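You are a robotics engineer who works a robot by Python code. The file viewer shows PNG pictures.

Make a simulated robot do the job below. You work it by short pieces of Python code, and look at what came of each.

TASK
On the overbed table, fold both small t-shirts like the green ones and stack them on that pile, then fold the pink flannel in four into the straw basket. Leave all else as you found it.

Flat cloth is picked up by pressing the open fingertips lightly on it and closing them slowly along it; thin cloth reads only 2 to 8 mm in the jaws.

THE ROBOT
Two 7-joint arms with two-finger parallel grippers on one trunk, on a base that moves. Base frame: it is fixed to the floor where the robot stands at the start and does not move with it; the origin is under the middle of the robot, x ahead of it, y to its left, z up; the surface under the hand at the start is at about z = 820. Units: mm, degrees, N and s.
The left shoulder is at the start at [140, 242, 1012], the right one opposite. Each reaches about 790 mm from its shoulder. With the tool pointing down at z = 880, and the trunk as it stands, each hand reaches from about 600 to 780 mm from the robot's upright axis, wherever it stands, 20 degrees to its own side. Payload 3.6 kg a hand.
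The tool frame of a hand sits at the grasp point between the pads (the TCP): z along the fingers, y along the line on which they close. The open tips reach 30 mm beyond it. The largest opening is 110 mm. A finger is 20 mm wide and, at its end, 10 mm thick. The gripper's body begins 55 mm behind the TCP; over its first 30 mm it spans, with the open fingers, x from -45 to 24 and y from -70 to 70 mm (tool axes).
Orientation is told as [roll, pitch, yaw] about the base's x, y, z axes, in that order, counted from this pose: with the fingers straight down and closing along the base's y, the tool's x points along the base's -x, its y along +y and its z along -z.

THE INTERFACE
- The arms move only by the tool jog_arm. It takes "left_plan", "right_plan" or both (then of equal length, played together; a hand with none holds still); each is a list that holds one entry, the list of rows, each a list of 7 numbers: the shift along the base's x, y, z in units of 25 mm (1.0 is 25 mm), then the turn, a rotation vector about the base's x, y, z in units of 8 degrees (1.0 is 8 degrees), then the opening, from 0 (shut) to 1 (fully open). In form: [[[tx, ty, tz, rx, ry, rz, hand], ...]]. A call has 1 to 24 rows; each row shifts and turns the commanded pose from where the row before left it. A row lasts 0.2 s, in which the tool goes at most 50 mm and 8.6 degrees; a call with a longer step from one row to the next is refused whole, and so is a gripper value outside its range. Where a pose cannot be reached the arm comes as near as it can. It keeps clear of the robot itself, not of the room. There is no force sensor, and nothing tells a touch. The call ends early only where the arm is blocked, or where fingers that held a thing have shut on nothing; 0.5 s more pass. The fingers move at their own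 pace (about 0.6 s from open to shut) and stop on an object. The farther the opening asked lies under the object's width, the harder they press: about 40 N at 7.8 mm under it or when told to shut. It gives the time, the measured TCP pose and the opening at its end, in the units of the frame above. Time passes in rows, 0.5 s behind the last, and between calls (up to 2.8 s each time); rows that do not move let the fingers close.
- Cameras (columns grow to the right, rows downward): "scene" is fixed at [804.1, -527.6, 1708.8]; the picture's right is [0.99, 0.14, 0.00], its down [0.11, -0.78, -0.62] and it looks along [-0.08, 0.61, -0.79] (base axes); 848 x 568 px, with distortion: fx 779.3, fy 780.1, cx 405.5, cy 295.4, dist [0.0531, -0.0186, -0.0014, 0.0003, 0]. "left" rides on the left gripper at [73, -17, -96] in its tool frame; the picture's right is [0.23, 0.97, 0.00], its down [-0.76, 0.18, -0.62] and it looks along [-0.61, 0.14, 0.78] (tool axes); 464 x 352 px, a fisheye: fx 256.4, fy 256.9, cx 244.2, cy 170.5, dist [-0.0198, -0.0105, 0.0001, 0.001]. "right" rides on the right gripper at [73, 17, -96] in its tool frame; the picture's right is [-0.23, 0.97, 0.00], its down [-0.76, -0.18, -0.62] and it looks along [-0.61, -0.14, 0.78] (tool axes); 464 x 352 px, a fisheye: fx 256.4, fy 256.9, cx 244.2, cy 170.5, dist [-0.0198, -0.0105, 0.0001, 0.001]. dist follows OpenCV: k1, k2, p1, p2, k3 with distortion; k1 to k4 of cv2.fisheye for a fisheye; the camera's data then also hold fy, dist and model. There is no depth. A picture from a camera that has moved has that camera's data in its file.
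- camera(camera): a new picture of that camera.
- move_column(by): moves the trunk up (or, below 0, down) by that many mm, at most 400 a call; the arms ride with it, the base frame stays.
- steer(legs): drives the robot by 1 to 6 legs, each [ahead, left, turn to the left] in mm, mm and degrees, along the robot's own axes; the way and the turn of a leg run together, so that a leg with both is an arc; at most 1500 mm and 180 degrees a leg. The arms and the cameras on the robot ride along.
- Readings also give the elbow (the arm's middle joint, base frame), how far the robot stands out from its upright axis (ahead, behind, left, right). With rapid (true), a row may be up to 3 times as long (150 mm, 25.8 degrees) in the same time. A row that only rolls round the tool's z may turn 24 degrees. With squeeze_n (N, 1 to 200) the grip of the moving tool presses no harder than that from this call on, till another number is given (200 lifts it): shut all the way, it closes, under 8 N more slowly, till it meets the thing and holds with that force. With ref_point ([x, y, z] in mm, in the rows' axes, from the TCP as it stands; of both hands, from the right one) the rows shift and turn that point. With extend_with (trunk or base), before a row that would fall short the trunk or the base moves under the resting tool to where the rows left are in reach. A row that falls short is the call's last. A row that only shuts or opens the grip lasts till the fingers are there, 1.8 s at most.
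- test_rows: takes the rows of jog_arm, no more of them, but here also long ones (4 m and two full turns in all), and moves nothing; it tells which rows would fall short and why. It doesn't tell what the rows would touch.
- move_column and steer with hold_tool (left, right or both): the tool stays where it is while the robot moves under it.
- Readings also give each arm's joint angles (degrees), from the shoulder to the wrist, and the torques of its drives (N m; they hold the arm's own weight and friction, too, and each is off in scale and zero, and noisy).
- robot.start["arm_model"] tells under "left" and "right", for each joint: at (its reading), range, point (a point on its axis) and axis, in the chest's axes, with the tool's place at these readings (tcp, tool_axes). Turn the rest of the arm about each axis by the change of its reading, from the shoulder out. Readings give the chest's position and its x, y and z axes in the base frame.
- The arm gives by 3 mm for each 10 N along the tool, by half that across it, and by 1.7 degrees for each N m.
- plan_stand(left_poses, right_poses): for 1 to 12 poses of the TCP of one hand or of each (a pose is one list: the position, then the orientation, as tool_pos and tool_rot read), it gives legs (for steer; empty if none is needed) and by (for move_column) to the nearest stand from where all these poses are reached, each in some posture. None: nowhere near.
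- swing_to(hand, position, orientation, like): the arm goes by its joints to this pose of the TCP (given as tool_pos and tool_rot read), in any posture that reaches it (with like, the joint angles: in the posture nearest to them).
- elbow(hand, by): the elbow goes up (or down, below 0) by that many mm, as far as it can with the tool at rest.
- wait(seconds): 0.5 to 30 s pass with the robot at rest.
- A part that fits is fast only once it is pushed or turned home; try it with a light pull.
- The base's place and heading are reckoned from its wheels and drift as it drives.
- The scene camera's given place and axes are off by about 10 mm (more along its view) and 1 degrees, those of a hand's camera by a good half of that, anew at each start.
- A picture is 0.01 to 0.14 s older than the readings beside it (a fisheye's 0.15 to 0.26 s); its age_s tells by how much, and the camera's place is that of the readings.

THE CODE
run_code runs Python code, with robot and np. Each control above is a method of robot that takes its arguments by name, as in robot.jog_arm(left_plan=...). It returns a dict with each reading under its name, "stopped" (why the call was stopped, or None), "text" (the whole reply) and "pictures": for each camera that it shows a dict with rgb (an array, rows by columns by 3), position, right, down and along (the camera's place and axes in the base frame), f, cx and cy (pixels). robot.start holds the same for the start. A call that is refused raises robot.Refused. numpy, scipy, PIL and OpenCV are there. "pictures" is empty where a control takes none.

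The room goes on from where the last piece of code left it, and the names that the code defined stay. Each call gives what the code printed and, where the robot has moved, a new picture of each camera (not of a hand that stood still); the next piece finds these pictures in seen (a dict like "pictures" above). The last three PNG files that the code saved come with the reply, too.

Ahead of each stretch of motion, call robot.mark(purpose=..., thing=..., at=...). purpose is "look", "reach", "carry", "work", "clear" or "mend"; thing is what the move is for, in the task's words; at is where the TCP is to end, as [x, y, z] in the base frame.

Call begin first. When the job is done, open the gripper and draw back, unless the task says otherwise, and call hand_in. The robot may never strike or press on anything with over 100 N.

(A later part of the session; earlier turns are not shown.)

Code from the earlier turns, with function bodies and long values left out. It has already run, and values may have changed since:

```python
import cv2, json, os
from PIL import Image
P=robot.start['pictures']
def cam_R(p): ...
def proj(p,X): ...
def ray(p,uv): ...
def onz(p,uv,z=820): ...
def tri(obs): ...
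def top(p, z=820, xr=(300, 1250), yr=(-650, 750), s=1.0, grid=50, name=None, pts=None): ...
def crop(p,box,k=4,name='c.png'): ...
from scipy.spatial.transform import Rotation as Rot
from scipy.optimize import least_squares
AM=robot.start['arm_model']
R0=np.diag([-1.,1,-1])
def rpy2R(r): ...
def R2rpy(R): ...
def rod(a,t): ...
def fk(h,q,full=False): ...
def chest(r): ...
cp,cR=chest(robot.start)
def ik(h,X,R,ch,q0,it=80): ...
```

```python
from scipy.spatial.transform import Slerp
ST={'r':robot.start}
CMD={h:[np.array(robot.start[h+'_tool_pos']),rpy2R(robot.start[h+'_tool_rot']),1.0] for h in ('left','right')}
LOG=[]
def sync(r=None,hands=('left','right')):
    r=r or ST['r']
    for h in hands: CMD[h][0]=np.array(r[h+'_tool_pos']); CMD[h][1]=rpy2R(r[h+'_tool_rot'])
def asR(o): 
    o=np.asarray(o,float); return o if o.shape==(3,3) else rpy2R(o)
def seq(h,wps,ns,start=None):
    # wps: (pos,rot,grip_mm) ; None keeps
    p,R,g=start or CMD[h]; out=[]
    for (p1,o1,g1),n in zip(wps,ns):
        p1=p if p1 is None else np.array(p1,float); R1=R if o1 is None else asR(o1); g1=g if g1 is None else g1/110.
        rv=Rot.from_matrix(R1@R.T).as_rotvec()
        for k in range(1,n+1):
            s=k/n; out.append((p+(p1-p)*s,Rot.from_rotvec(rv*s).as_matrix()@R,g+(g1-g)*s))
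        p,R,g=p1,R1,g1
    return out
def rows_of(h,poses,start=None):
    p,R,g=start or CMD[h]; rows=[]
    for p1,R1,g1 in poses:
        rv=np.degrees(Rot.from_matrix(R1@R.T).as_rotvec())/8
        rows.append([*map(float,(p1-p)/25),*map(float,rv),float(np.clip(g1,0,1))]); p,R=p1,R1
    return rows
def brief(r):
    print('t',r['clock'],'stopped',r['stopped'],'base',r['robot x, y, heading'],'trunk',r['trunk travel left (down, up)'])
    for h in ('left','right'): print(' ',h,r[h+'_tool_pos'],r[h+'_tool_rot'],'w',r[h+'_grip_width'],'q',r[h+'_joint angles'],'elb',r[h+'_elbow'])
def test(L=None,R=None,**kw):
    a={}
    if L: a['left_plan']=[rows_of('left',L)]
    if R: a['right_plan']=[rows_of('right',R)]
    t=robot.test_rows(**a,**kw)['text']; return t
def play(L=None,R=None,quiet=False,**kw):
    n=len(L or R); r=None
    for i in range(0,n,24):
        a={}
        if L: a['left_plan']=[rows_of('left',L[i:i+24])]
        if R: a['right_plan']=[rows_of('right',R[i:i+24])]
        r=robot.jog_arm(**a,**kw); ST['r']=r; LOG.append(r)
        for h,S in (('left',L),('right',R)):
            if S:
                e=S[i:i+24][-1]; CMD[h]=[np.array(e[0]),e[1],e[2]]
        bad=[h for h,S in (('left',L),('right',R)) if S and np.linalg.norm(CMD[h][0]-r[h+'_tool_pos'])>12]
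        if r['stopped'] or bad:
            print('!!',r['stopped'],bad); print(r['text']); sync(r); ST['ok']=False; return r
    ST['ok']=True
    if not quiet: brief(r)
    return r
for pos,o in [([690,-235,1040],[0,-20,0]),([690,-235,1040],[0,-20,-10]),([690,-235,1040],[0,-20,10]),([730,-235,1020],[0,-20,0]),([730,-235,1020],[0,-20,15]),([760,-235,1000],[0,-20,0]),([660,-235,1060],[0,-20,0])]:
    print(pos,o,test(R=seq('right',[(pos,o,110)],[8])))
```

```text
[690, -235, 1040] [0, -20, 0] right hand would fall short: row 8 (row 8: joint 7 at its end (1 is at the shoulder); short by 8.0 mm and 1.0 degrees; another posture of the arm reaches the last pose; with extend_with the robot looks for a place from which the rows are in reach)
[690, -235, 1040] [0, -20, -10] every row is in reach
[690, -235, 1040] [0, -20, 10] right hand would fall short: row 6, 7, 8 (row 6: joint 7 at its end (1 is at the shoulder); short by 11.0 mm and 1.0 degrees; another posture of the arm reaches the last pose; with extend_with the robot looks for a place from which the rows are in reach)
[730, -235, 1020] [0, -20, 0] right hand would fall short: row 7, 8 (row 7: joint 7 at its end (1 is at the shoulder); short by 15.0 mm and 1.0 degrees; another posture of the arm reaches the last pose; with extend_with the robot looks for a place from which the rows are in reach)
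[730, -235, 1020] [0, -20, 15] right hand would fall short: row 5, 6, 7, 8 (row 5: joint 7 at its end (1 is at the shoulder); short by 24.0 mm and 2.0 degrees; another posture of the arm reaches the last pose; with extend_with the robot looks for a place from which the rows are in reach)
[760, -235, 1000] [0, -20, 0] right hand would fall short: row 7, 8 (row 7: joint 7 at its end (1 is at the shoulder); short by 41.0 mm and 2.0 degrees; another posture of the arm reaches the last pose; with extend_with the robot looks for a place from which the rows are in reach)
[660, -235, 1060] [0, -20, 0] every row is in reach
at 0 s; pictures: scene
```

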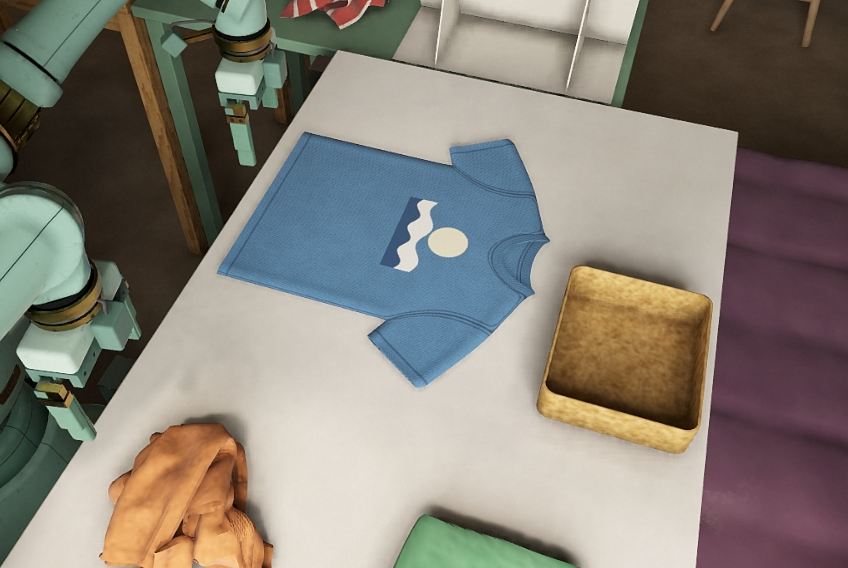

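```python
def wrap(a): return (a+180)%360-180
def all_ik(h,X,R,ch,n=40,seed=0):
    rng=np.random.default_rng(seed); lim=np.array(AM[h]['range']); out=[]
    for k in range(n):
        q0=rng.uniform(lim[:,0],lim[:,1]); q0[:4]=np.array([130,45,-90,90])+rng.normal(0,30,4); q0=np.clip(q0,lim[:,0]+3,lim[:,1]-3)
        q,e=ik(h,X,R,ch,q0,60)
        if e<1:
            el=ch[1]@fk(h,q,True)[2][3]+ch[0]
            out.append((np.round(q),np.round(el),np.min(np.minimum(q-lim[:,0],lim[:,1]-q))))
    return out
for h,X,o in [('right',[690,-235,1040],[0,-20,0]),('right',[650,-150,850],[0,0,0]),('right',[400,-150,850],[0,0,0]),('right',[650,50,850],[0,-15,0]),('left',[650,150,850],[0,0,0]),('left',[400,150,850],[0,0,0])]:
    s=all_ik(h,X,rpy2R(o),(cp,cR)); print(h,X,o)
    for sg in (1,-1):
        t=sorted([a for a in s if a[0][5]*sg>0],key=lambda a:a[1][2])
        for a in t[::max(1,len(t)//4)]: print('   ',a[0],a[1],round(a[2]))
print(robot.plan_stand(right_poses=[[860,130,850,0,0,-10]])['text'])
print(robot.plan_stand(right_poses=[[840,130,850,0,0,-10],[870,280,850,0,0,-10]],left_poses=[[440,180,850,0,0,-10],[460,330,850,0,0,-10]])['text'])
```

```text
right [690, -235, 1040] [0, -20, 0]
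    [108.  22. -40.  69. 162. 161. 138.] [ 436. -342. 1026.] 2
    [ 117.   29.  -60.   69. -162.  137.  162.] [ 422. -369. 1062.] 2
    [ 119.   30.  -65.   69. -155.  133.  166.] [ 418. -374. 1071.] 6
    [ 120.   30.  -66.   69. -154.  132.  167.] [ 417. -374. 1073.] 5
    [ 122.   31.  -69.   69. -149.  129.  170.] [ 414. -377. 1081.] 2
    [ 122.   31.  -70.   69. -148.  128.  170.] [ 413. -378. 1082.] 2
    [ 122.   31.  -70.   69. -148.  128.  170.] [ 413. -378. 1082.] 2
    [ 108.   22.  -40.   69.  124. -161.  100.] [ 437. -342. 1026.] 3
    [ 121.   30.  -68.   69.  123. -130.   83.] [ 415. -376. 1077.] 34
    [ 137.   32.  -98.   69.  132. -108.   71.] [ 390. -383. 1137.] 32
    [ 154.   25. -132.   69.  148.  -85.   55.] [ 361. -354. 1203.] 15
right [650, -150, 850] [0, 0, 0]
    [ 89.  15. -45.  72. 162. 162. 148.] [ 434. -301.  920.] 2
    [ 119.   24. -101.   72. -112.  104. -165.] [ 434. -342. 1056.] 7
    [ 120.   24. -102.   72. -111.  103. -165.] [ 433. -341. 1058.] 7
    [ 125.   22. -111.   72. -101.   96. -163.] [ 431. -335. 1079.] 9
    [ 132.   19. -124.   72.  -87.   87. -163.] [ 427. -321. 1110.] 9
    [ 137.   15. -135.   72.  -73.   80. -164.] [ 422. -302. 1134.] 8
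    [ 139.   13. -140.   72.  -67.   77. -166.] [ 420. -292. 1144.] 6
    [ 100.   22.  -67.   72.  124. -133.   96.] [ 437. -334.  972.] 31
    [ 106.   24.  -78.   72.  126. -123.   90.] [ 437. -341.  998.] 38
    [ 117.   24.  -98.   72.  132. -106.   81.] [ 434. -343. 1047.] 32
    [ 129.   20. -120.   73.  142.  -90.   71.] [ 428. -327. 1100.] 22
    [ 137.   15. -136.   72.  153.  -79.   61.] [ 422. -301. 1135.] 11
right [400, -150, 850] [0, 0, 0]
    [ 118.   44.  -92.  137. -117.  107. -122.] [ 381. -439. 1045.] 7
    [ 131.   43. -106.  137. -108.   93. -117.] [ 374. -433. 1094.] 7
    [ 145.   38. -121.  137.  -97.   77. -114.] [ 361. -414. 1152.] 7
    [ 148.   37. -124.  137.  -95.   75. -114.] [ 358. -409. 1162.] 7
    [ 150.   35. -127.  137.  -93.   71. -114.] [ 355. -403. 1174.] 7
    [ 162.   26. -139.  137.  -80.   56. -115.] [ 335. -363. 1225.] 7
    [ 165.   23. -143.  137.  -74.   50. -117.] [ 327. -345. 1241.] 4
    [  95.   41.  -68.  137.  141. -135.  144.] [ 387. -428.  959.] 7
    [ 112.   44.  -86.  137.  133. -114.  130.] [ 384. -439. 1022.] 7
    [ 122.   44.  -96.  137.  130. -103.  124.] [ 379. -438. 1061.] 7
    [ 144.   39. -120.  137.  127.  -79.  110.] [ 362. -416. 1147.] 7
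    [ 156.   31. -133.  137.  128.  -64.  101.] [ 346. -386. 1199.] 7
right [650, 50, 850] [0, -15, 0]
    [ 82. -21. -29.  61. 131. 145. 160.] [ 405. -117.  901.] 2
    [ 85. -16. -38.  61. 146. 141. 169.] [ 418. -138.  911.] 3
    [ 124.   -5. -110.   62. -106.   86. -140.] [ 442. -188. 1078.] 18
    [ 131.   -9. -124.   61.  -86.   75. -139.] [ 429. -170. 1110.] 14
    [ 139.  -15. -139.   61.  -63.   65. -142.] [ 410. -143. 1135.] 8
    [  90.  -11.  -49.   61.   85. -135.  101.] [ 430. -159.  928.] 12
    [ 105.   -4.  -77.   61.  103. -113.  100.] [ 449. -193.  992.] 19
    [ 120.   -4. -104.   61.  119.  -91.   92.] [ 445. -193. 1062.] 19
    [ 134.  -10. -128.   62.  140.  -72.   81.] [ 424. -164. 1118.] 13
left [650, 150, 850] [0, 0, 0]
    [ 89.  15. -45.  72. 162. 162. 148.] [434. 301. 920.] 2
    [ 119.   24. -101.   72. -112.  104. -165.] [ 434.  342. 1056.] 7
    [ 120.   24. -102.   72. -111.  103. -165.] [ 433.  341. 1058.] 7
    [ 125.   22. -111.   72. -101.   96. -163.] [ 431.  336. 1079.] 9
    [ 132.   19. -124.   72.  -87.   87. -163.] [ 427.  321. 1110.] 9
    [ 137.   15. -135.   72.  -73.   80. -164.] [ 422.  302. 1134.] 8
    [ 139.   13. -140.   72.  -67.   77. -166.] [ 420.  292. 1144.] 6
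    [ 100.   22.  -67.   72.  124. -133.   95.] [437. 334. 972.] 31
    [ 106.   24.  -78.   72.  126. -123.   90.] [437. 341. 998.] 38
    [ 117.   24.  -98.   72.  132. -106.   81.] [ 434.  343. 1047.] 32
    [ 129.   20. -120.   72.  142.  -90.   71.] [ 428.  327. 1100.] 22
    [ 137.   15. -136.   72.  153.  -79.   61.] [ 422.  300. 1135.] 11
left [400, 150, 850] [0, 0, 0]
    [ 118.   44.  -92.  137. -117.  107. -122.] [ 381.  439. 1045.] 7
    [ 131.   43. -106.  137. -108.   93. -117.] [ 374.  433. 1094.] 7
    [ 145.   38. -121.  137.  -97.   78. -114.] [ 361.  415. 1151.] 7
    [ 148.   37. -124.  137.  -95.   75. -114.] [ 358.  409. 1162.] 7
    [ 150.   35. -127.  137.  -93.   71. -114.] [ 355.  403. 1174.] 7
    [ 162.   26. -139.  137.  -80.   56. -115.] [ 335.  363. 1225.] 7
    [ 165.   23. -143.  137.  -74.   50. -117.] [ 327.  345. 1241.] 4
    [  95.   41.  -68.  137.  142. -135.  144.] [387. 428. 959.] 7
    [ 112.   44.  -86.  137.  133. -114.  130.] [ 384.  438. 1023.] 7
    [ 122.   44.  -96.  137.  130. -103.  124.] [ 379.  438. 1061.] 7
    [ 144.   39. -120.  137.  127.  -79.  110.] [ 362.  416. 1147.] 7
    [ 156.   31. -133.  137.  128.  -64.  101.] [ 346.  386. 1199.] 7
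legs: [[150.0, 300.0, 0.0], [0.0, 0.0, 30.0]]
by: 0.0
legs: None
by: None
at 0 s; pictures: scene
```

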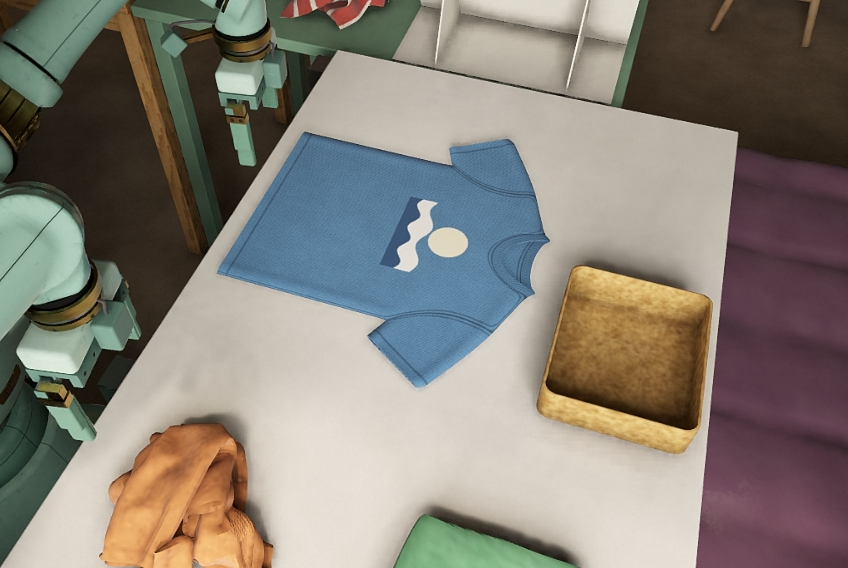

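```python
robot.mark(purpose='look',thing='green t-shirts (pile)',at=[715,-225,1030])
r=robot.swing_to(hand='right',position=[715,-225,1030],orientation=[0,-20,-10],like=[125,28,-80,60,125,-120,85]); ST['r']=r; sync(); brief(r)
pr=robot.camera(camera='right')['pictures']['right']; ps=robot.camera(camera='scene')['pictures']['scene']
OBS=[(r,pr,ps)]
Image.fromarray(pr['rgb']).resize((1392,1056),Image.BICUBIC).save('r.png')
top(pr,z=860,xr=(650,1100),yr=(-480,20),s=2.5,name='tr.png')
```

```text
t 6.4 stopped None base [-0.4, 1.5, -0.0] trunk [-132.0, 632.0]
  left [498.3, 282.0, 1027.8] [0.0, 0.0, 0.5] w 110.0 q [151.4, 54.4, -106.0, 104.8, 163.0, -127.4, 95.8] elb [298.1, 479.0, 1142.0]
  right [714.8, -224.8, 1030.3] [0.0, -20.0, -10.0] w 110.0 q [126.2, 26.1, -81.3, 61.2, 121.8, -119.6, 84.5] elb [419.1, -353.0, 1099.0]
at 6 s; pictures: scene, right, r.png, tr.png
```

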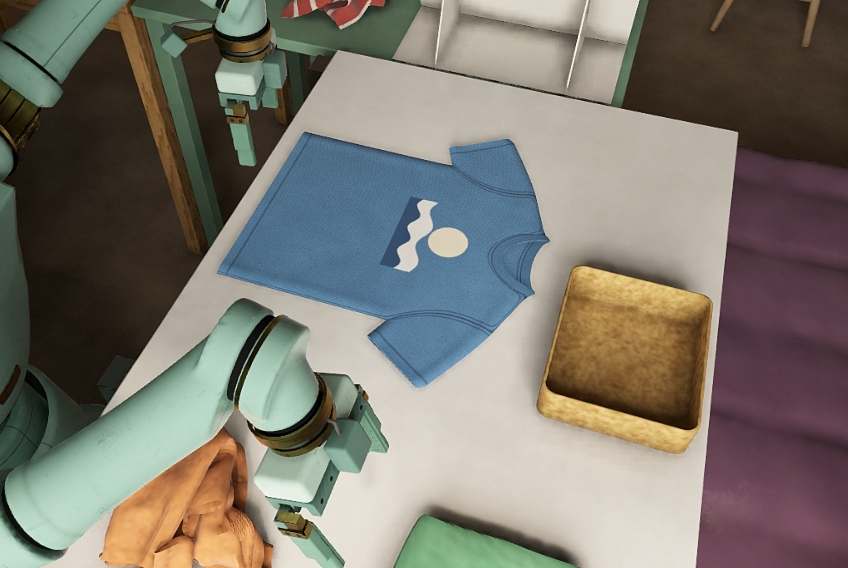

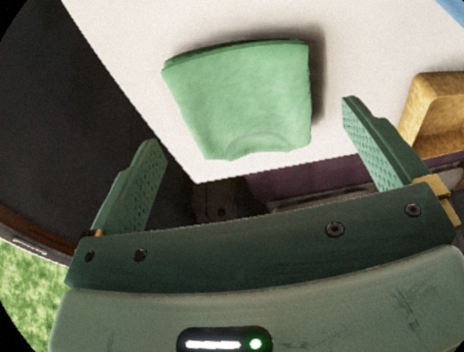

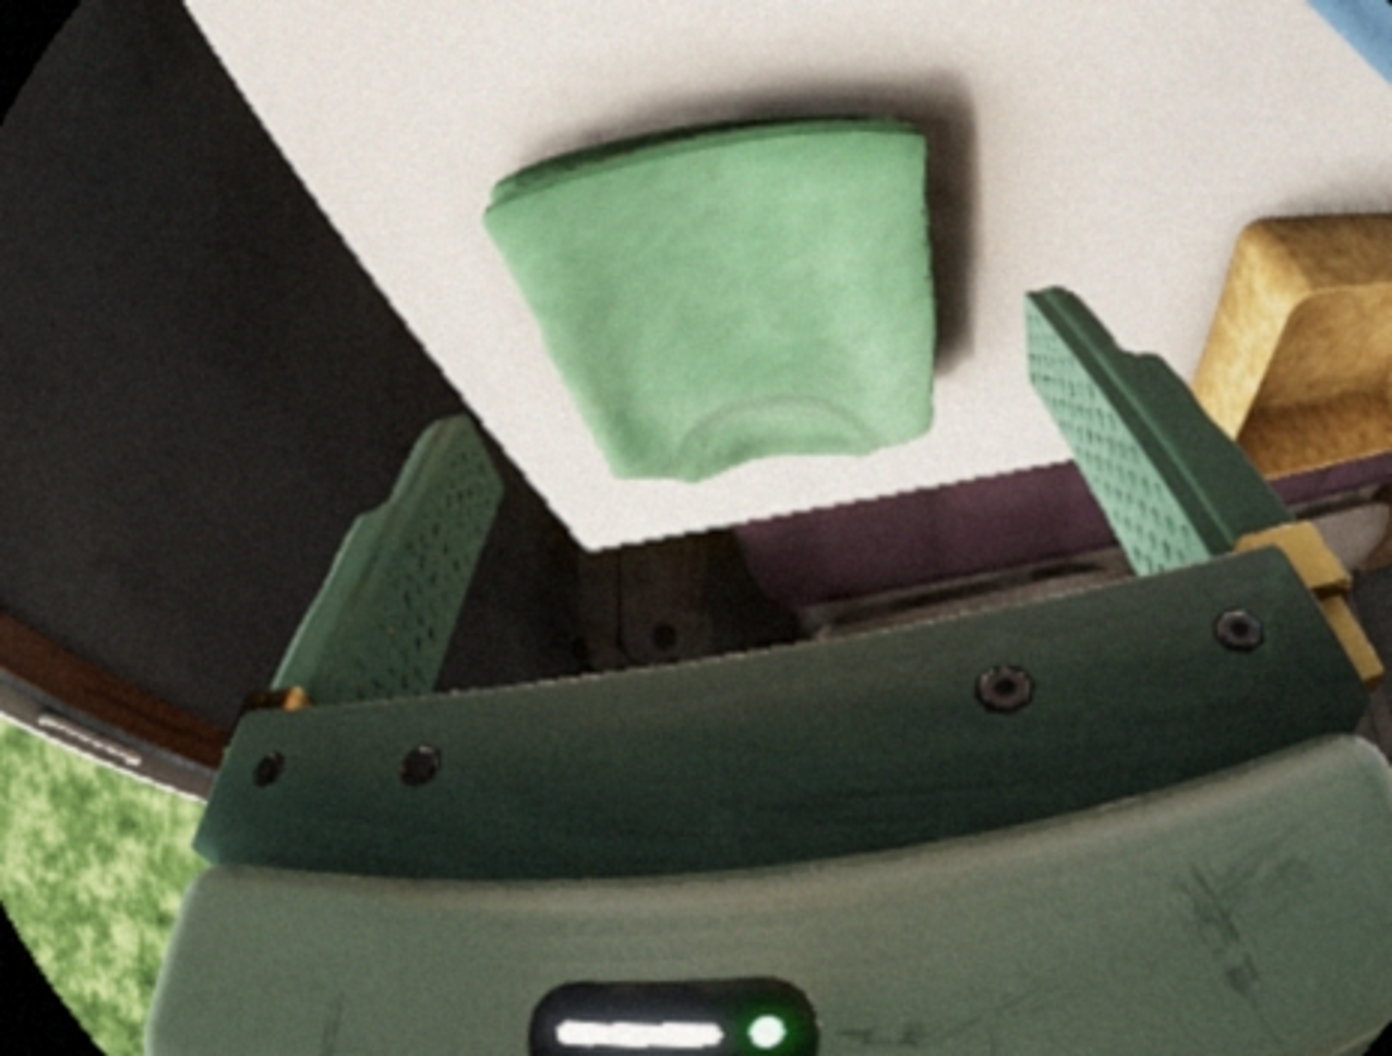

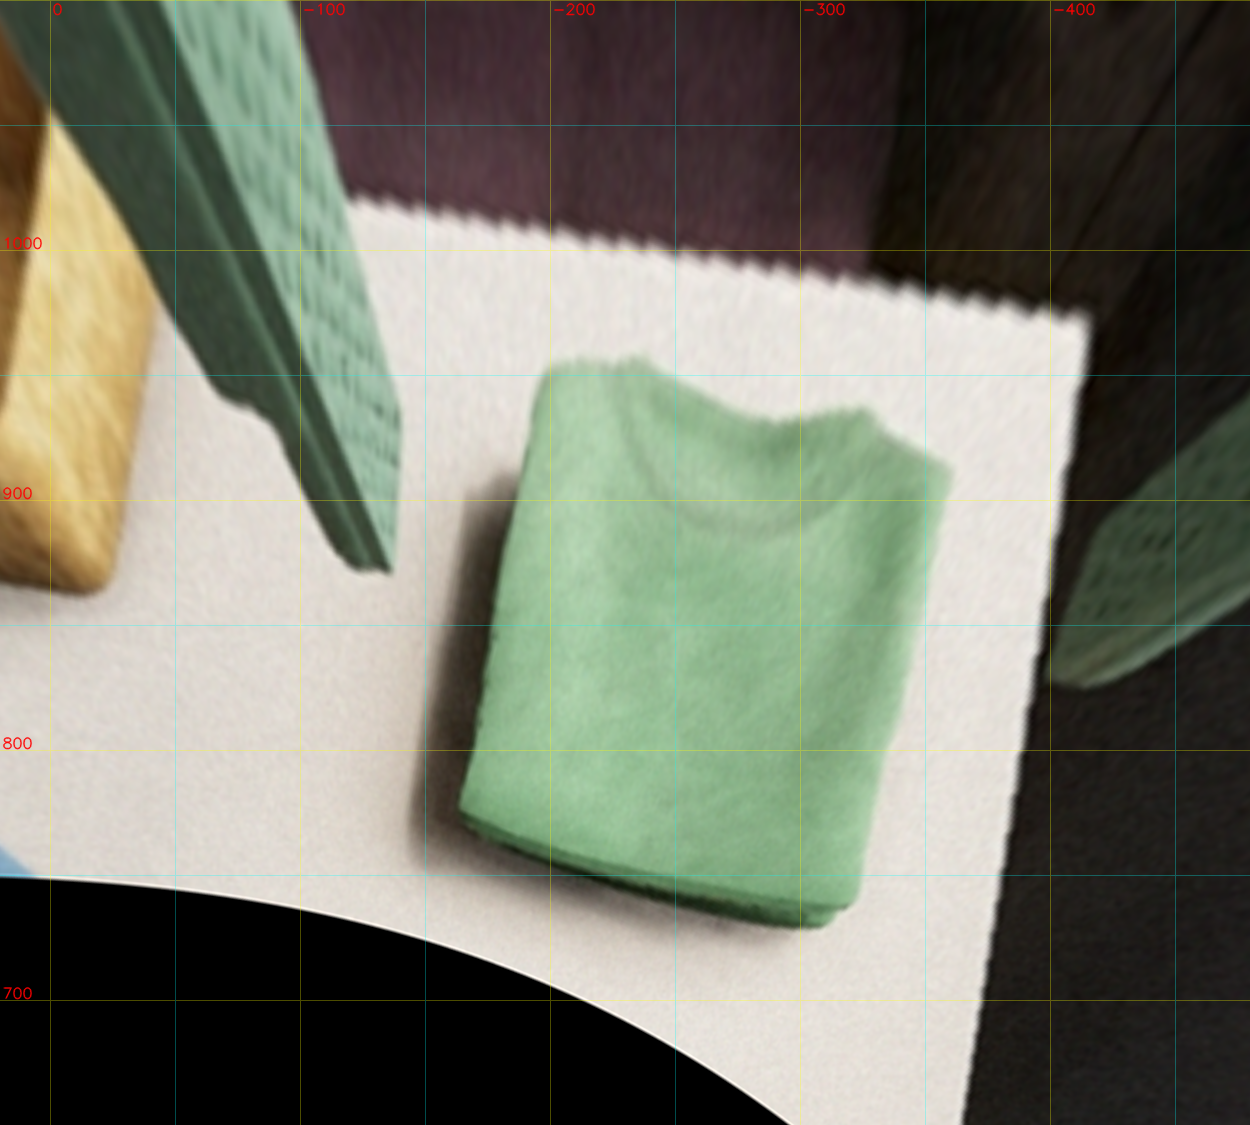

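```python
import time
print(r['stands out'])
print('pile near-left top', tri([(P['scene'],(848/2,1029/2)),(pr,(926/3,135/3))]))
print('pile far-left top', tri([(P['left'],(258/8,130+797/8)),(pr,(930/3,432/3))]))
print('pile near-left top', tri([(P['left'],(150/8,130+430/8)),(pr,(926/3,135/3))]))
print('table far right', onz(pr,[(592/3,551/3)]), 'near right',onz(P['right'],[(248/3,42/3)]))
def gam(a,g=0.5): return (255*(a/255.)**g).astype(np.uint8)
im=gam(P['scene']['rgb']).copy(); im2=gam(ps['rgb']).copy()
for rad,z,col in [(270,0,(255,0,0)),(270,200,(255,255,0)),(200,820,(0,0,255))]:
    t=np.linspace(0,2*np.pi,100); uv=proj(ps,np.c_[rad*np.cos(t),rad*np.sin(t),np.full(100,z)])
    for u in uv: cv2.circle(im2,(int(u[0]),int(u[1])),1,col,-1)
crop(im2,(0,0,380,568),3,'a.png')
crop(gam(P['left']['rgb']),(240,0,464,352),4,'b.png')
top({**ps,'rgb':gam(ps['rgb'])},z=0,xr=(-500,1000),yr=(-200,1800),s=0.7,grid=100,name='c.png');
```

```text
[740.0, 270.0, 550.0, 420.0]
pile near-left top (array([ 779.13472329, -166.7319808 ,  851.50546969]), [6.0, 6.0])
pile far-left top (array([ 992.49891451, -198.12141304,  832.31168114]), [0.9, 0.9])
pile near-left top (array([ 801.42021837, -157.29712737,  831.31047276]), [4.3, 4.3])
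table far right [[1035.55805569 -451.21978017  820.        ]] near right [[ 316.07894051 -335.92820825  820.        ]]
at 6 s; pictures: a.png, b.png, c.png
```

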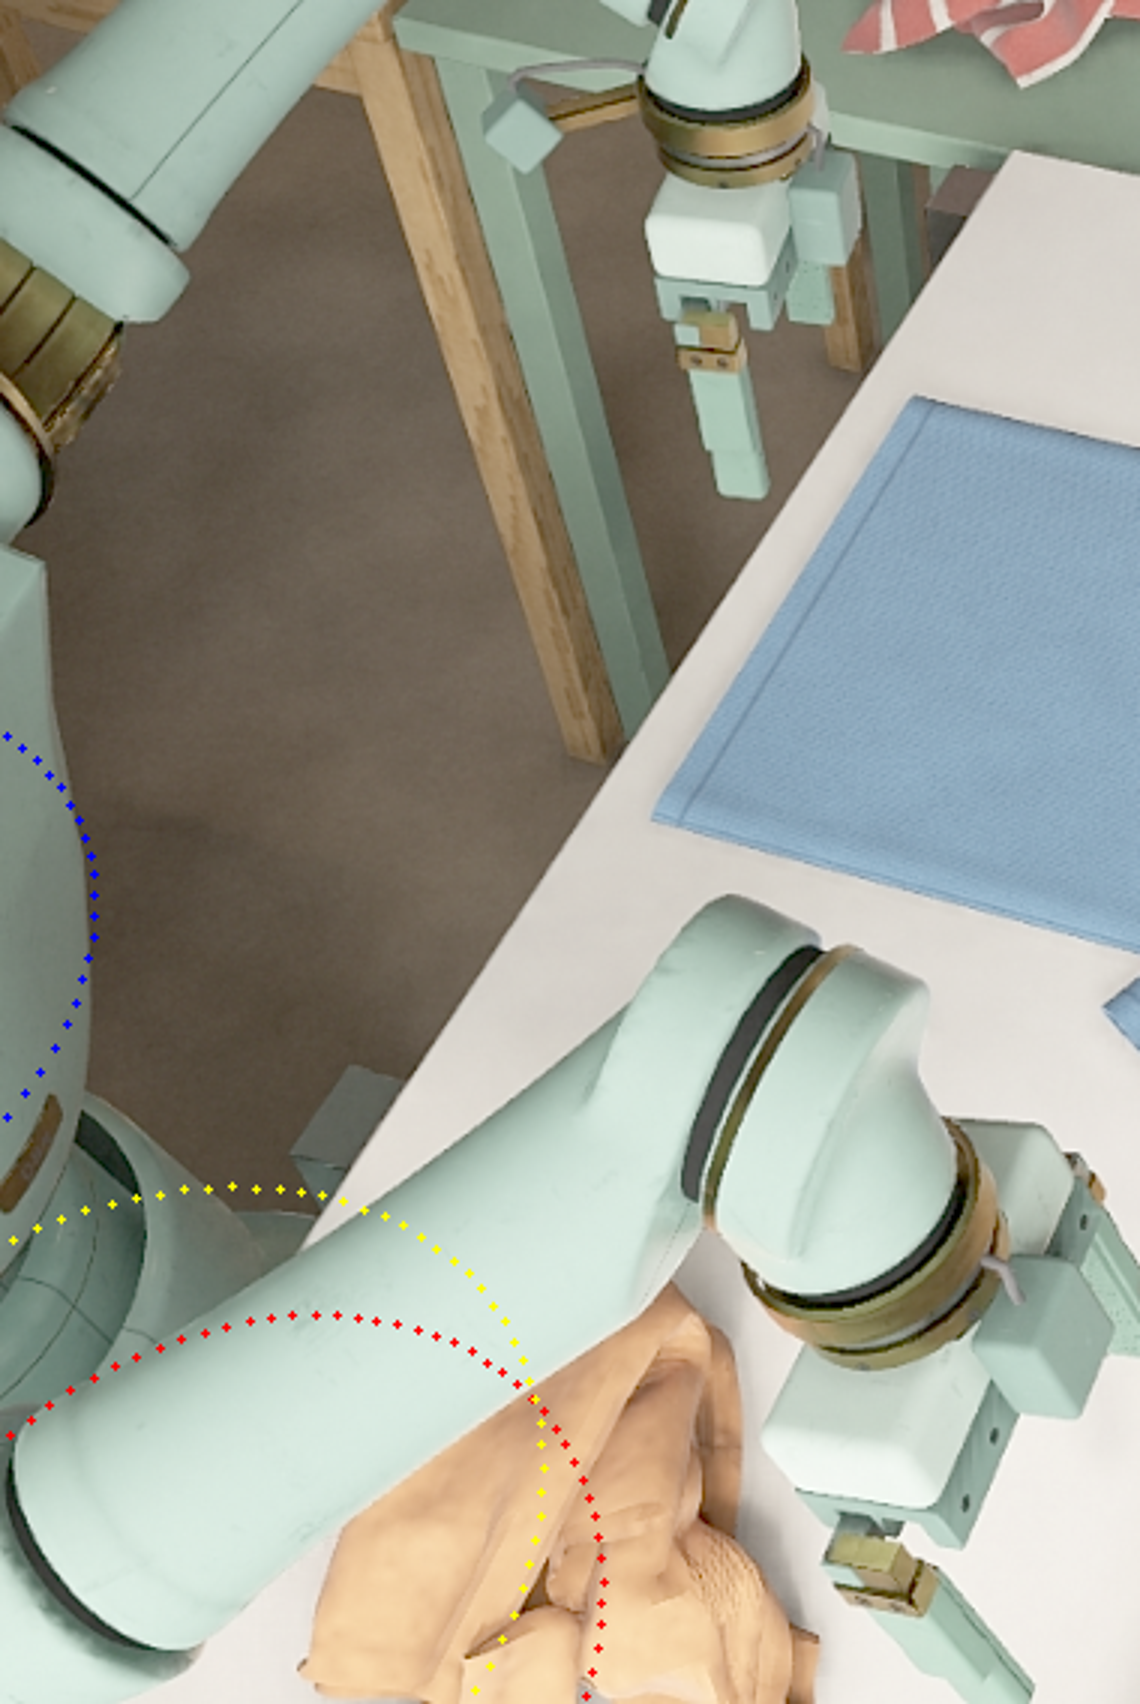

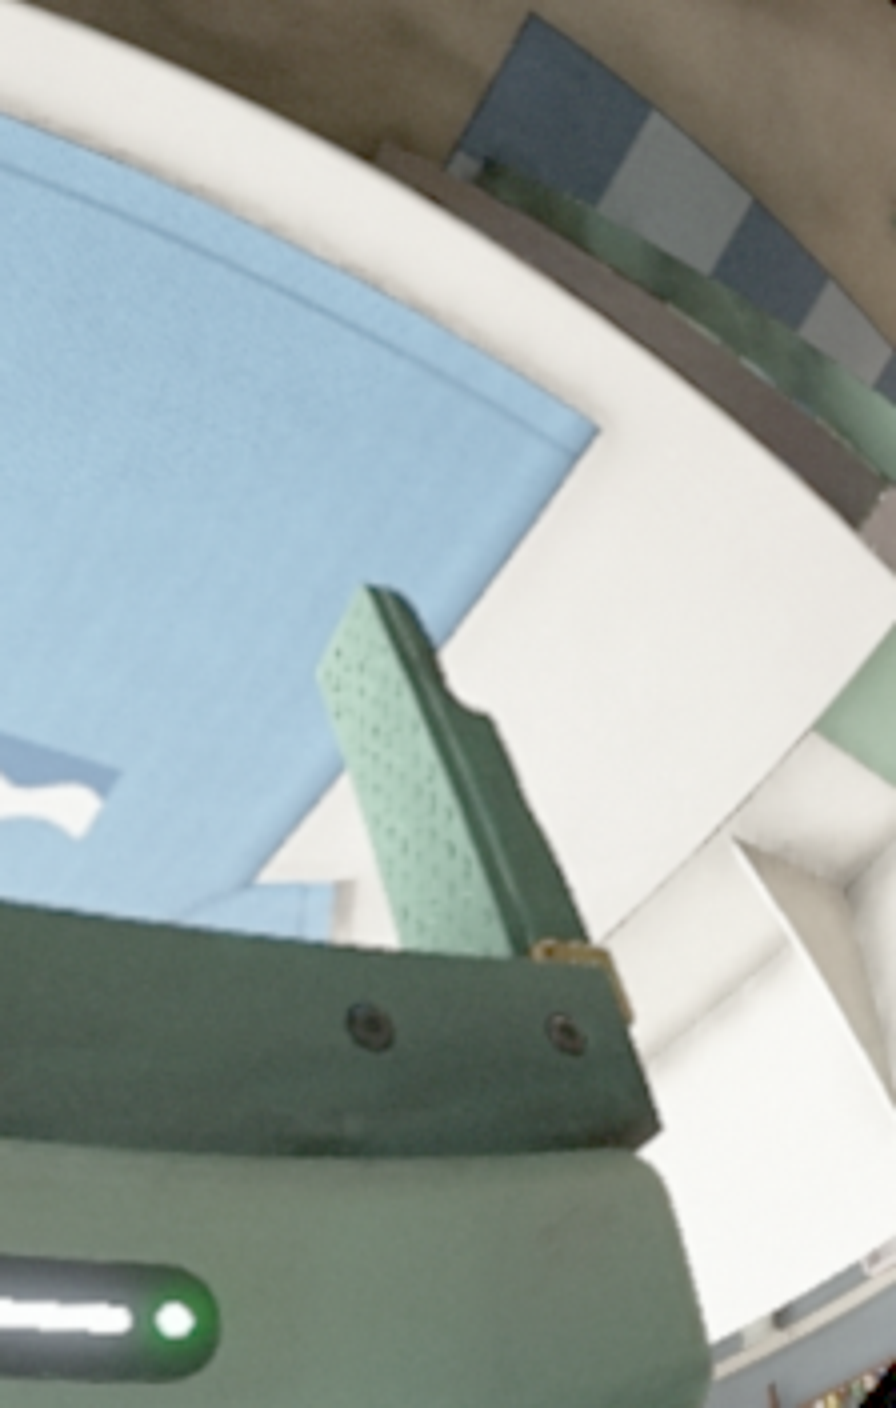

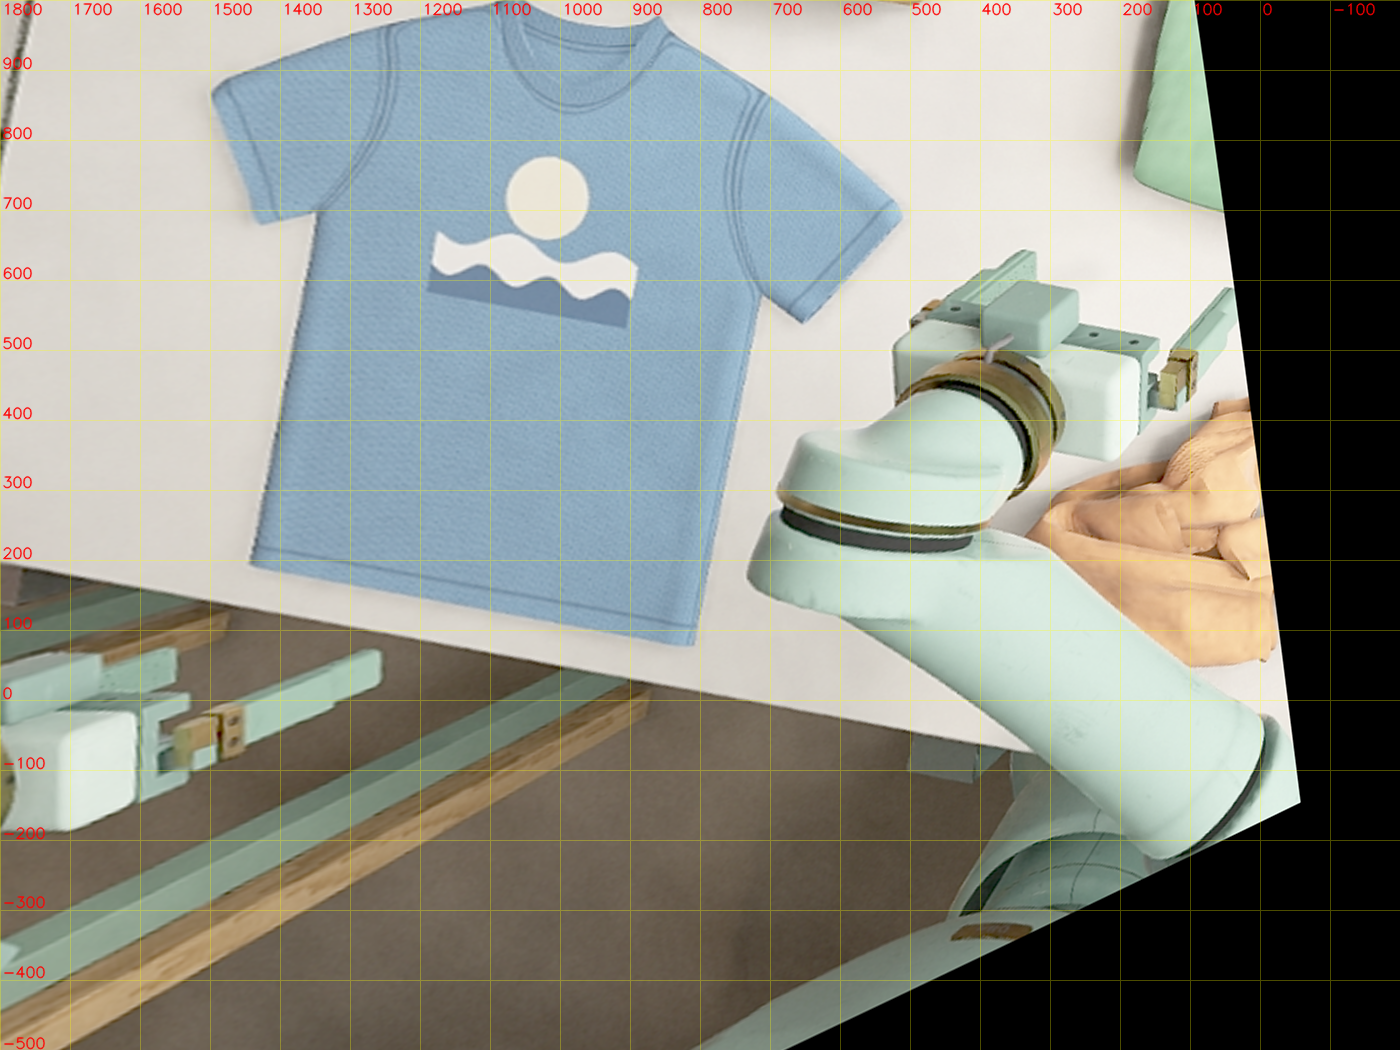

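```python
def toolpose(r,h): return np.array(r[h+'_tool_pos']),rpy2R(r[h+'_tool_rot'])
for h in ('left','right'):
    X,R=toolpose(robot.start,h)
    pts=np.array([[sx*10,sy*55,30] for sy in (-1,1) for sx in (1,-1)])
    print(h,np.round(proj(P[h],pts@R.T+X)*3+1))
X,R=toolpose(robot.start,'left'); print('scene left tips',np.round(proj(P['scene'],np.array([[10,-65,30],[-10,-65,30],[10,55,30],[-10,55,30]])@R.T+X),1))
X,R=toolpose(robot.start,'right'); print('scene right tips',np.round(proj(P['scene'],np.array([[10,-65,30],[-10,-65,30],[10,55,30],[-10,55,30]])@R.T+X),1))
X,R=toolpose(r,'right'); print('scene right tips2',np.round(proj(ps,np.array([[10,-65,30],[-10,-65,30],[10,55,30],[-10,55,30]])@R.T+X),1))
print('leg foot',onz(P['left'],[(335,36)],0),'rug',onz(P['left'],[(373,3),(351,42)],0))
def mosaic(items,k,name,half=20):
    ims=[]
    for p,(u,v) in items:
        u=int(round(u));v=int(round(v))
        im=Image.fromarray(p['rgb']).crop((u-half,v-half,u+half,v+half)).resize((2*half*k,2*half*k),Image.BICUBIC); a=np.array(im)
        for t in range(-half,half,5):
            c=int((t+half+0.5)*k); cv2.line(a,(c,0),(c,8),(255,0,0),1); cv2.line(a,(0,c),(8,c),(255,0,0),1)
            if t%10==0:
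                cv2.putText(a,str(u+t),(c+2,20),0,0.4,(255,0,0),1); cv2.putText(a,str(v+t),(10,c+4),0,0.4,(255,0,0),1)
        ims.append(a)
    while len(ims)%4: ims.append(np.zeros_like(ims[0]))
    Image.fromarray(np.vstack([np.hstack(ims[i:i+4]) for i in range(0,len(ims),4)])).save(name)
mosaic([(P['left'],(155,120)),(P['left'],(325,155)),(P['right'],(160,150)),(P['right'],(345,110)),(P['scene'],(247,158)),(P['scene'],(87,433)),(ps,(382,445)),(ps,(335,555))],9,'a.png')
```

```text
left [[ 456.  309.]
 [ 452.  400.]
 [1014.  424.]
 [ 975.  500.]]
right [[ 456.  421.]
 [ 494.  498.]
 [1015.  306.]
 [1019.  397.]]
scene left tips [[246.9 164. ]
 [261.6 165.4]
 [267.9 106.7]
 [281.7 107.9]]
scene right tips [[ 85.2 437.9]
 [105.1 440.4]
 [129.2 338.3]
 [147.3 340.4]]
scene right tips2 [[332.5 561.7]
 [351.5 565.4]
 [375.8 447.2]
 [393.5 449.3]]
leg foot [[467.2893845  686.47439584   0.        ]] rug [[238.64876597 808.27463121   0.        ]
 [465.0964037  769.60424824   0.        ]]
at 6 s; pictures: a.png
```

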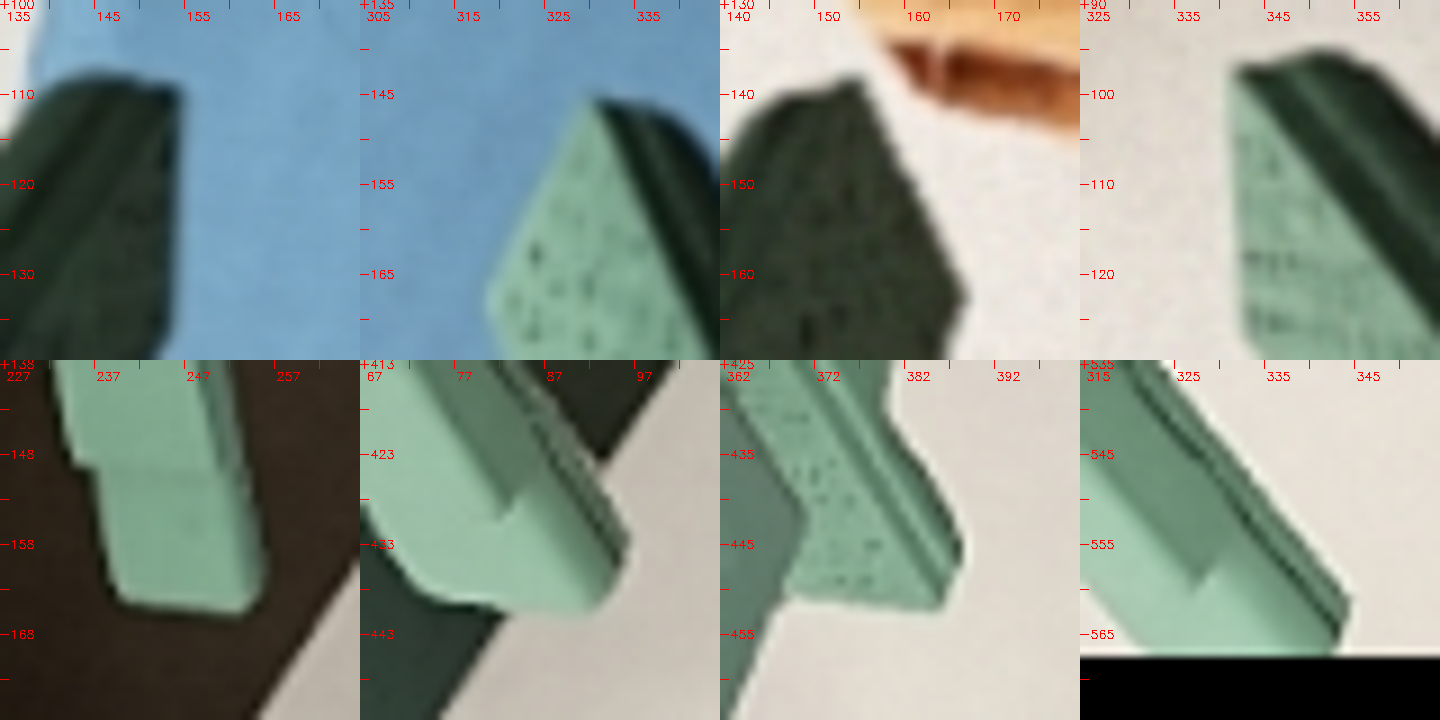

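```python
from scipy.ndimage import map_coordinates, gaussian_filter
CAL={'scene':np.zeros(6),'left':np.zeros(6),'right':np.zeros(6)}
def fix(p,c,cal=None):
    d=(cal or CAL)[c]; R=cam_R(p); U,_,Vt=np.linalg.svd(R); R=U@Vt
    R2=Rot.from_rotvec(np.radians(d[3:])).as_matrix()@R
    q=dict(p); q['position']=np.asarray(p['position'])+R.T@d[:3]; q['right'],q['down'],q['along']=R2; return q
def dn(u,k): return (np.array(u,float)+0.5)/k-0.5
TAB=np.array([316,-336,-9.6,730,1085,820.])
def tabpt(T,u,v,dz=0):
    a=np.radians(T[2]); u=np.asarray(u,float); v=np.asarray(v,float)
    return np.stack([T[0]+u*np.cos(a)-v*np.sin(a),T[1]+u*np.sin(a)+v*np.cos(a),T[5]+dz+0*u+0*v],-1)
def touv(T,X):
    a=np.radians(T[2]); X=np.asarray(X,float); dx=X[...,0]-T[0]; dy=X[...,1]-T[1]
    return np.stack([dx*np.cos(a)+dy*np.sin(a),-dx*np.sin(a)+dy*np.cos(a)],-1)
def edgepts(p,c,edge,ts,w=9):
    q=fix(p,c); g=gaussian_filter(p['rgb'].astype(float).mean(2),0.7); out=[]
    for t in ts:
        u,v,du,dv={'near':(0,t,1,0),'far':(TAB[3],t,-1,0),'right':(t,0,0,1),'left':(t,TAB[4],0,-1)}[edge]
        a=proj(q,tabpt(TAB,u,v)); b=proj(q,tabpt(TAB,u+dv*5,v+du*5)); ins=proj(q,tabpt(TAB,u+du*5,v+dv*5))
        if not(3<a[0]<g.shape[1]-4 and 3<a[1]<g.shape[0]-4): continue
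        n=np.array([-(b-a)[1],(b-a)[0]]); n/=np.linalg.norm(n); n*=np.sign(n@(ins-a))
        s=np.arange(-w,w,0.2); pp=a+s[:,None]*n; val=map_coordinates(g,[pp[:,1],pp[:,0]],order=3,mode='nearest'); d=np.gradient(val); i=d.argmax()
        if 10<i<len(s)-11 and val[i+10]>150 and val[i-10]<110: out.append(pp[i])
    return np.array(out)
E=[]
for p,c,edge,ts in [(P['scene'],'scene','near',list(range(330,1070,30))),(P['scene'],'scene','far',list(range(280,400,30))+list(range(720,1070,30))),(P['scene'],'scene','left',range(20,720,30)),
                    (P['left'],'left','near',range(600,1070,30)),(P['right'],'right','right',range(15,230,20)),(P['right'],'right','near',list(range(10,70,15))+list(range(460,600,20))),(pr,'right','right',range(380,720,25)),(pr,'right','far',range(20,330,25))]:
    e=edgepts(p,c,edge,ts); print(c,edge,len(e))
    if len(e): E.append((p,c,edge,e))
LM=[[(P['scene'],'scene',dn((435,546),2)),(P['left'],'left',dn((499,15),3)),(P['right'],'right',dn((1337,76),3))],
    [(P['scene'],'scene',dn((609,264),2)),(P['left'],'left',dn((1170,321),3))],
    [(P['scene'],'scene',dn((760,527),2)),(P['left'],'left',dn((553,495),3)),(P['right'],'right',dn((1357,437),3))],
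    [(P['scene'],'scene',dn((823,394),2)),(P['left'],'left',dn((812,579),3))],
    [(P['scene'],'scene',dn((896,484),2)),(P['left'],'left',dn((639,633),3))]]
KN=[]
def known(p,c,rr,h,tp,uv,sig): X,R=toolpose(rr,h); KN.append((p,c,R@np.array(tp,float)+X,np.array(uv,float),sig))
s0=robot.start
for tp,uv in [((9,-55,29),(153.3,109)),((-9,-55,29),(152,136)),((9,55,29),(330.3,145)),((-9,55,29),(318.5,168))]: known(P['left'],'left',s0,'left',tp,uv,2)
for tp,uv in [((9,-55,29),(155,138)),((-9,-55,29),(167,162.5)),((9,55,29),(341,96.5)),((-9,55,29),(342.5,126))]: known(P['right'],'right',s0,'right',tp,uv,2)
known(P['scene'],'scene',s0,'left',(0,-64,30),(246.5,165),2.5); known(P['scene'],'scene',s0,'right',(0,-64,30),(83,440),3); known(ps,'scene',r,'right',(0,55,30),(377.5,451.5),3)
def unpack(x): return {'scene':x[:6],'left':x[6:12],'right':x[12:18]},x[18:24]
def res(x):
    cal,T=unpack(x); o=[x[:3]/10,x[3:6]/1,x[6:9]/4,x[9:12]/.6,x[12:15]/4,x[15:18]/.6,[(T[5]-820)/6]]
    for p,c,edge,e in E:
        uv=touv(T,onz(fix(p,c,cal),e,T[5])); d={'near':uv[:,0],'far':uv[:,0]-T[3],'right':uv[:,1],'left':uv[:,1]-T[4]}[edge]; o.append(d/(1.2*np.sqrt(len(e))))
    for lm in LM:
        X=np.array([onz(fix(p,c,cal),[uv],T[5]+4)[0] for p,c,uv in lm]); o.append(((X-X.mean(0))[:,:2]/1.5).ravel())
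    for p,c,X,uv,sig in KN: o.append((proj(fix(p,c,cal),X)-uv)/sig)
    return np.concatenate(o)
sol=least_squares(res,np.r_[np.zeros(18),TAB],loss='soft_l1'); CAL,TAB=unpack(sol.x); print(CAL,TAB,sol.cost); print(np.round(np.sqrt(np.diag(np.linalg.inv(sol.jac.T@sol.jac))),2))
print(np.round(sol.fun[-50:],1))
```

```text
scene near 24
scene far 13
scene left 24
left near 11
right right 11
right near 6
right right 14
right far 13
{'scene': array([ 1.39851654, -2.21112214,  2.61636143, -0.08804756, -0.50843316,
        0.74141874]), 'left': array([ 2.69684831, -0.38343557, -9.47558634, -0.06113401,  0.31062074,
       -0.16651588]), 'right': array([-1.34402502,  2.07384971,  0.28199748,  0.36604875,  0.22619738,
       -0.6617742 ])} [ 313.46379337 -342.04545257   -9.85595884  748.69224957 1112.02374414
  812.41872006] 9.345219424032706
[4.97 4.73 5.17 0.26 0.24 0.19 1.67 1.26 1.68 0.36 0.48 0.3  1.01 0.99
 1.43 0.25 0.25 0.22 1.76 3.09 0.16 4.05 6.83 2.27]
[-0.   0.2  0.7  0.4 -0.2 -0.4  1.3  0.2 -1.1  0.2 -0.1 -0.   0.1  0.
 -0.6  0.7  0.3 -0.1  0.3 -0.6  0.2 -0.1 -0.2  0.1  0.5 -0.  -0.5  0.
  0.1  0.6  0.3 -0.  -0.4  0.1  0.3 -0.5 -0.2  0.1 -0.4 -0.5  0.1  0.6
  0.  -0.3  0.4 -0.2 -0.1 -0.4 -1.1  0.1]
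at 6 s; pictures: none, as the robot has not moved
```

```python
YAW=TAB[2]
def W(u,v,z): X=tabpt(TAB,u,v); X[...,2]=z; return X
def UV(X): return np.round(touv(TAB,X),1)
def ttop(p,c,z=None,ur=(-80,780),vr=(-50,1150),s=1.2,grid=50,name=None,pts=None,gamma=None):
    q=fix(p,c); z=TAB[5]+3 if z is None else z
    us=ur[1]-np.arange(int((ur[1]-ur[0])*s))/s; vs=vr[1]-np.arange(int((vr[1]-vr[0])*s))/s
    U,V=np.meshgrid(us,vs,indexing='ij'); uv=proj(q,W(U,V,z)).astype(np.float32)
    src=p['rgb'] if gamma is None else gam(p['rgb'],gamma)
    im=cv2.remap(np.ascontiguousarray(src),uv[...,0],uv[...,1],cv2.INTER_CUBIC)
    if grid:
        ov=im.copy()
        for x in range(int(np.ceil(ur[0]/grid))*grid,int(ur[1])+1,grid):
            k=int(round((ur[1]-x)*s)); cv2.line(ov,(0,k),(im.shape[1],k),(255,255,0) if x%100==0 else (0,255,255),1)
        for y in range(int(np.ceil(vr[0]/grid))*grid,int(vr[1])+1,grid):
            k=int(round((vr[1]-y)*s)); cv2.line(ov,(k,0),(k,im.shape[0]),(255,255,0) if y%100==0 else (0,255,255),1)
        im=cv2.addWeighted(ov,0.3,im,0.7,0); st=100 if s<2 else 50
        for x in range(int(np.ceil(ur[0]/st))*st,int(ur[1])+1,st): cv2.putText(im,str(x),(2,int((ur[1]-x)*s)-2),0,0.5,(255,0,0),1,cv2.LINE_AA)
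        for y in range(int(np.ceil(vr[0]/st))*st,int(vr[1])+1,st): cv2.putText(im,str(y),(int((vr[1]-y)*s)+2,14),0,0.5,(255,0,0),1,cv2.LINE_AA)
    if pts is not None:
        for a in pts: cv2.circle(im,(int((vr[1]-a[1])*s),int((ur[1]-a[0])*s)),5,(255,0,0),1,cv2.LINE_AA)
    if name: Image.fromarray(im).save(name)
    return im
def px(p,c,uv,z=None,k=1): return UV(onz(fix(p,c),dn(np.array(uv,float).reshape(-1,2),k),TAB[5]+3 if z is None else z))
def tri2(obs): X,e=tri([(fix(p,c),uv) for p,c,uv in obs]); return UV(X),round(X[2],1),e
ttop(P['scene'],'scene',name='a.png')
print('pile', tri2([(P['scene'],'scene',dn((848,1029),2)),(pr,'right',dn((926,135),3))]), tri2([(P['left'],'left',(258/8,130+797/8)),(pr,'right',dn((930,432),3))]),tri2([(P['left'],'left',(150/8,130+430/8)),(pr,'right',dn((926,135),3))]))
print('basket rim near right', tri2([(P['scene'],'scene',dn((1098,778),2)),(pr,'right',dn((1312,288),3))]))
print('shirt',px(P['scene'],'scene',[(435,546),(609,264),(735,673),(840,776),(772,638),(899,295),(1022,279),(905,332),(1070,588),(1100,482),(985,665),(1072,390)],k=2))
print('robot',UV(np.array([0,1.5,0])),'leg',px(P['left'],'left',[(335,36)],0))
ttop(pr,'right',z=848,ur=(380,680),vr=(20,340),s=3,name='b.png');
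```

```text
pile (array([437.7, 256.8]), np.float64(848.8), [0.8, 0.8]) (array([638.9, 252.4]), np.float64(840.4), [2.3, 2.3]) (array([446. , 260.7]), np.float64(838.7), [1.3, 1.3])
basket rim near right (array([538.4, 461.5]), np.float64(865.8), [5.4, 5.4])
shirt [[ 34.4 529.9]
 [ 34.3 865.8]
 [283.4 492.1]
 [378.  435.3]
 [298.2 529.1]
 [283.6 909.1]
 [378.8 963.1]
 [301.1 866.3]
 [490.2 641.5]
 [490.2 751.6]
 [447.9 554.5]
 [448.4 843.6]]
robot [-367.6  284.8] leg [[ -29.1 1039.1]]
at 6 s; pictures: a.png, b.png
```

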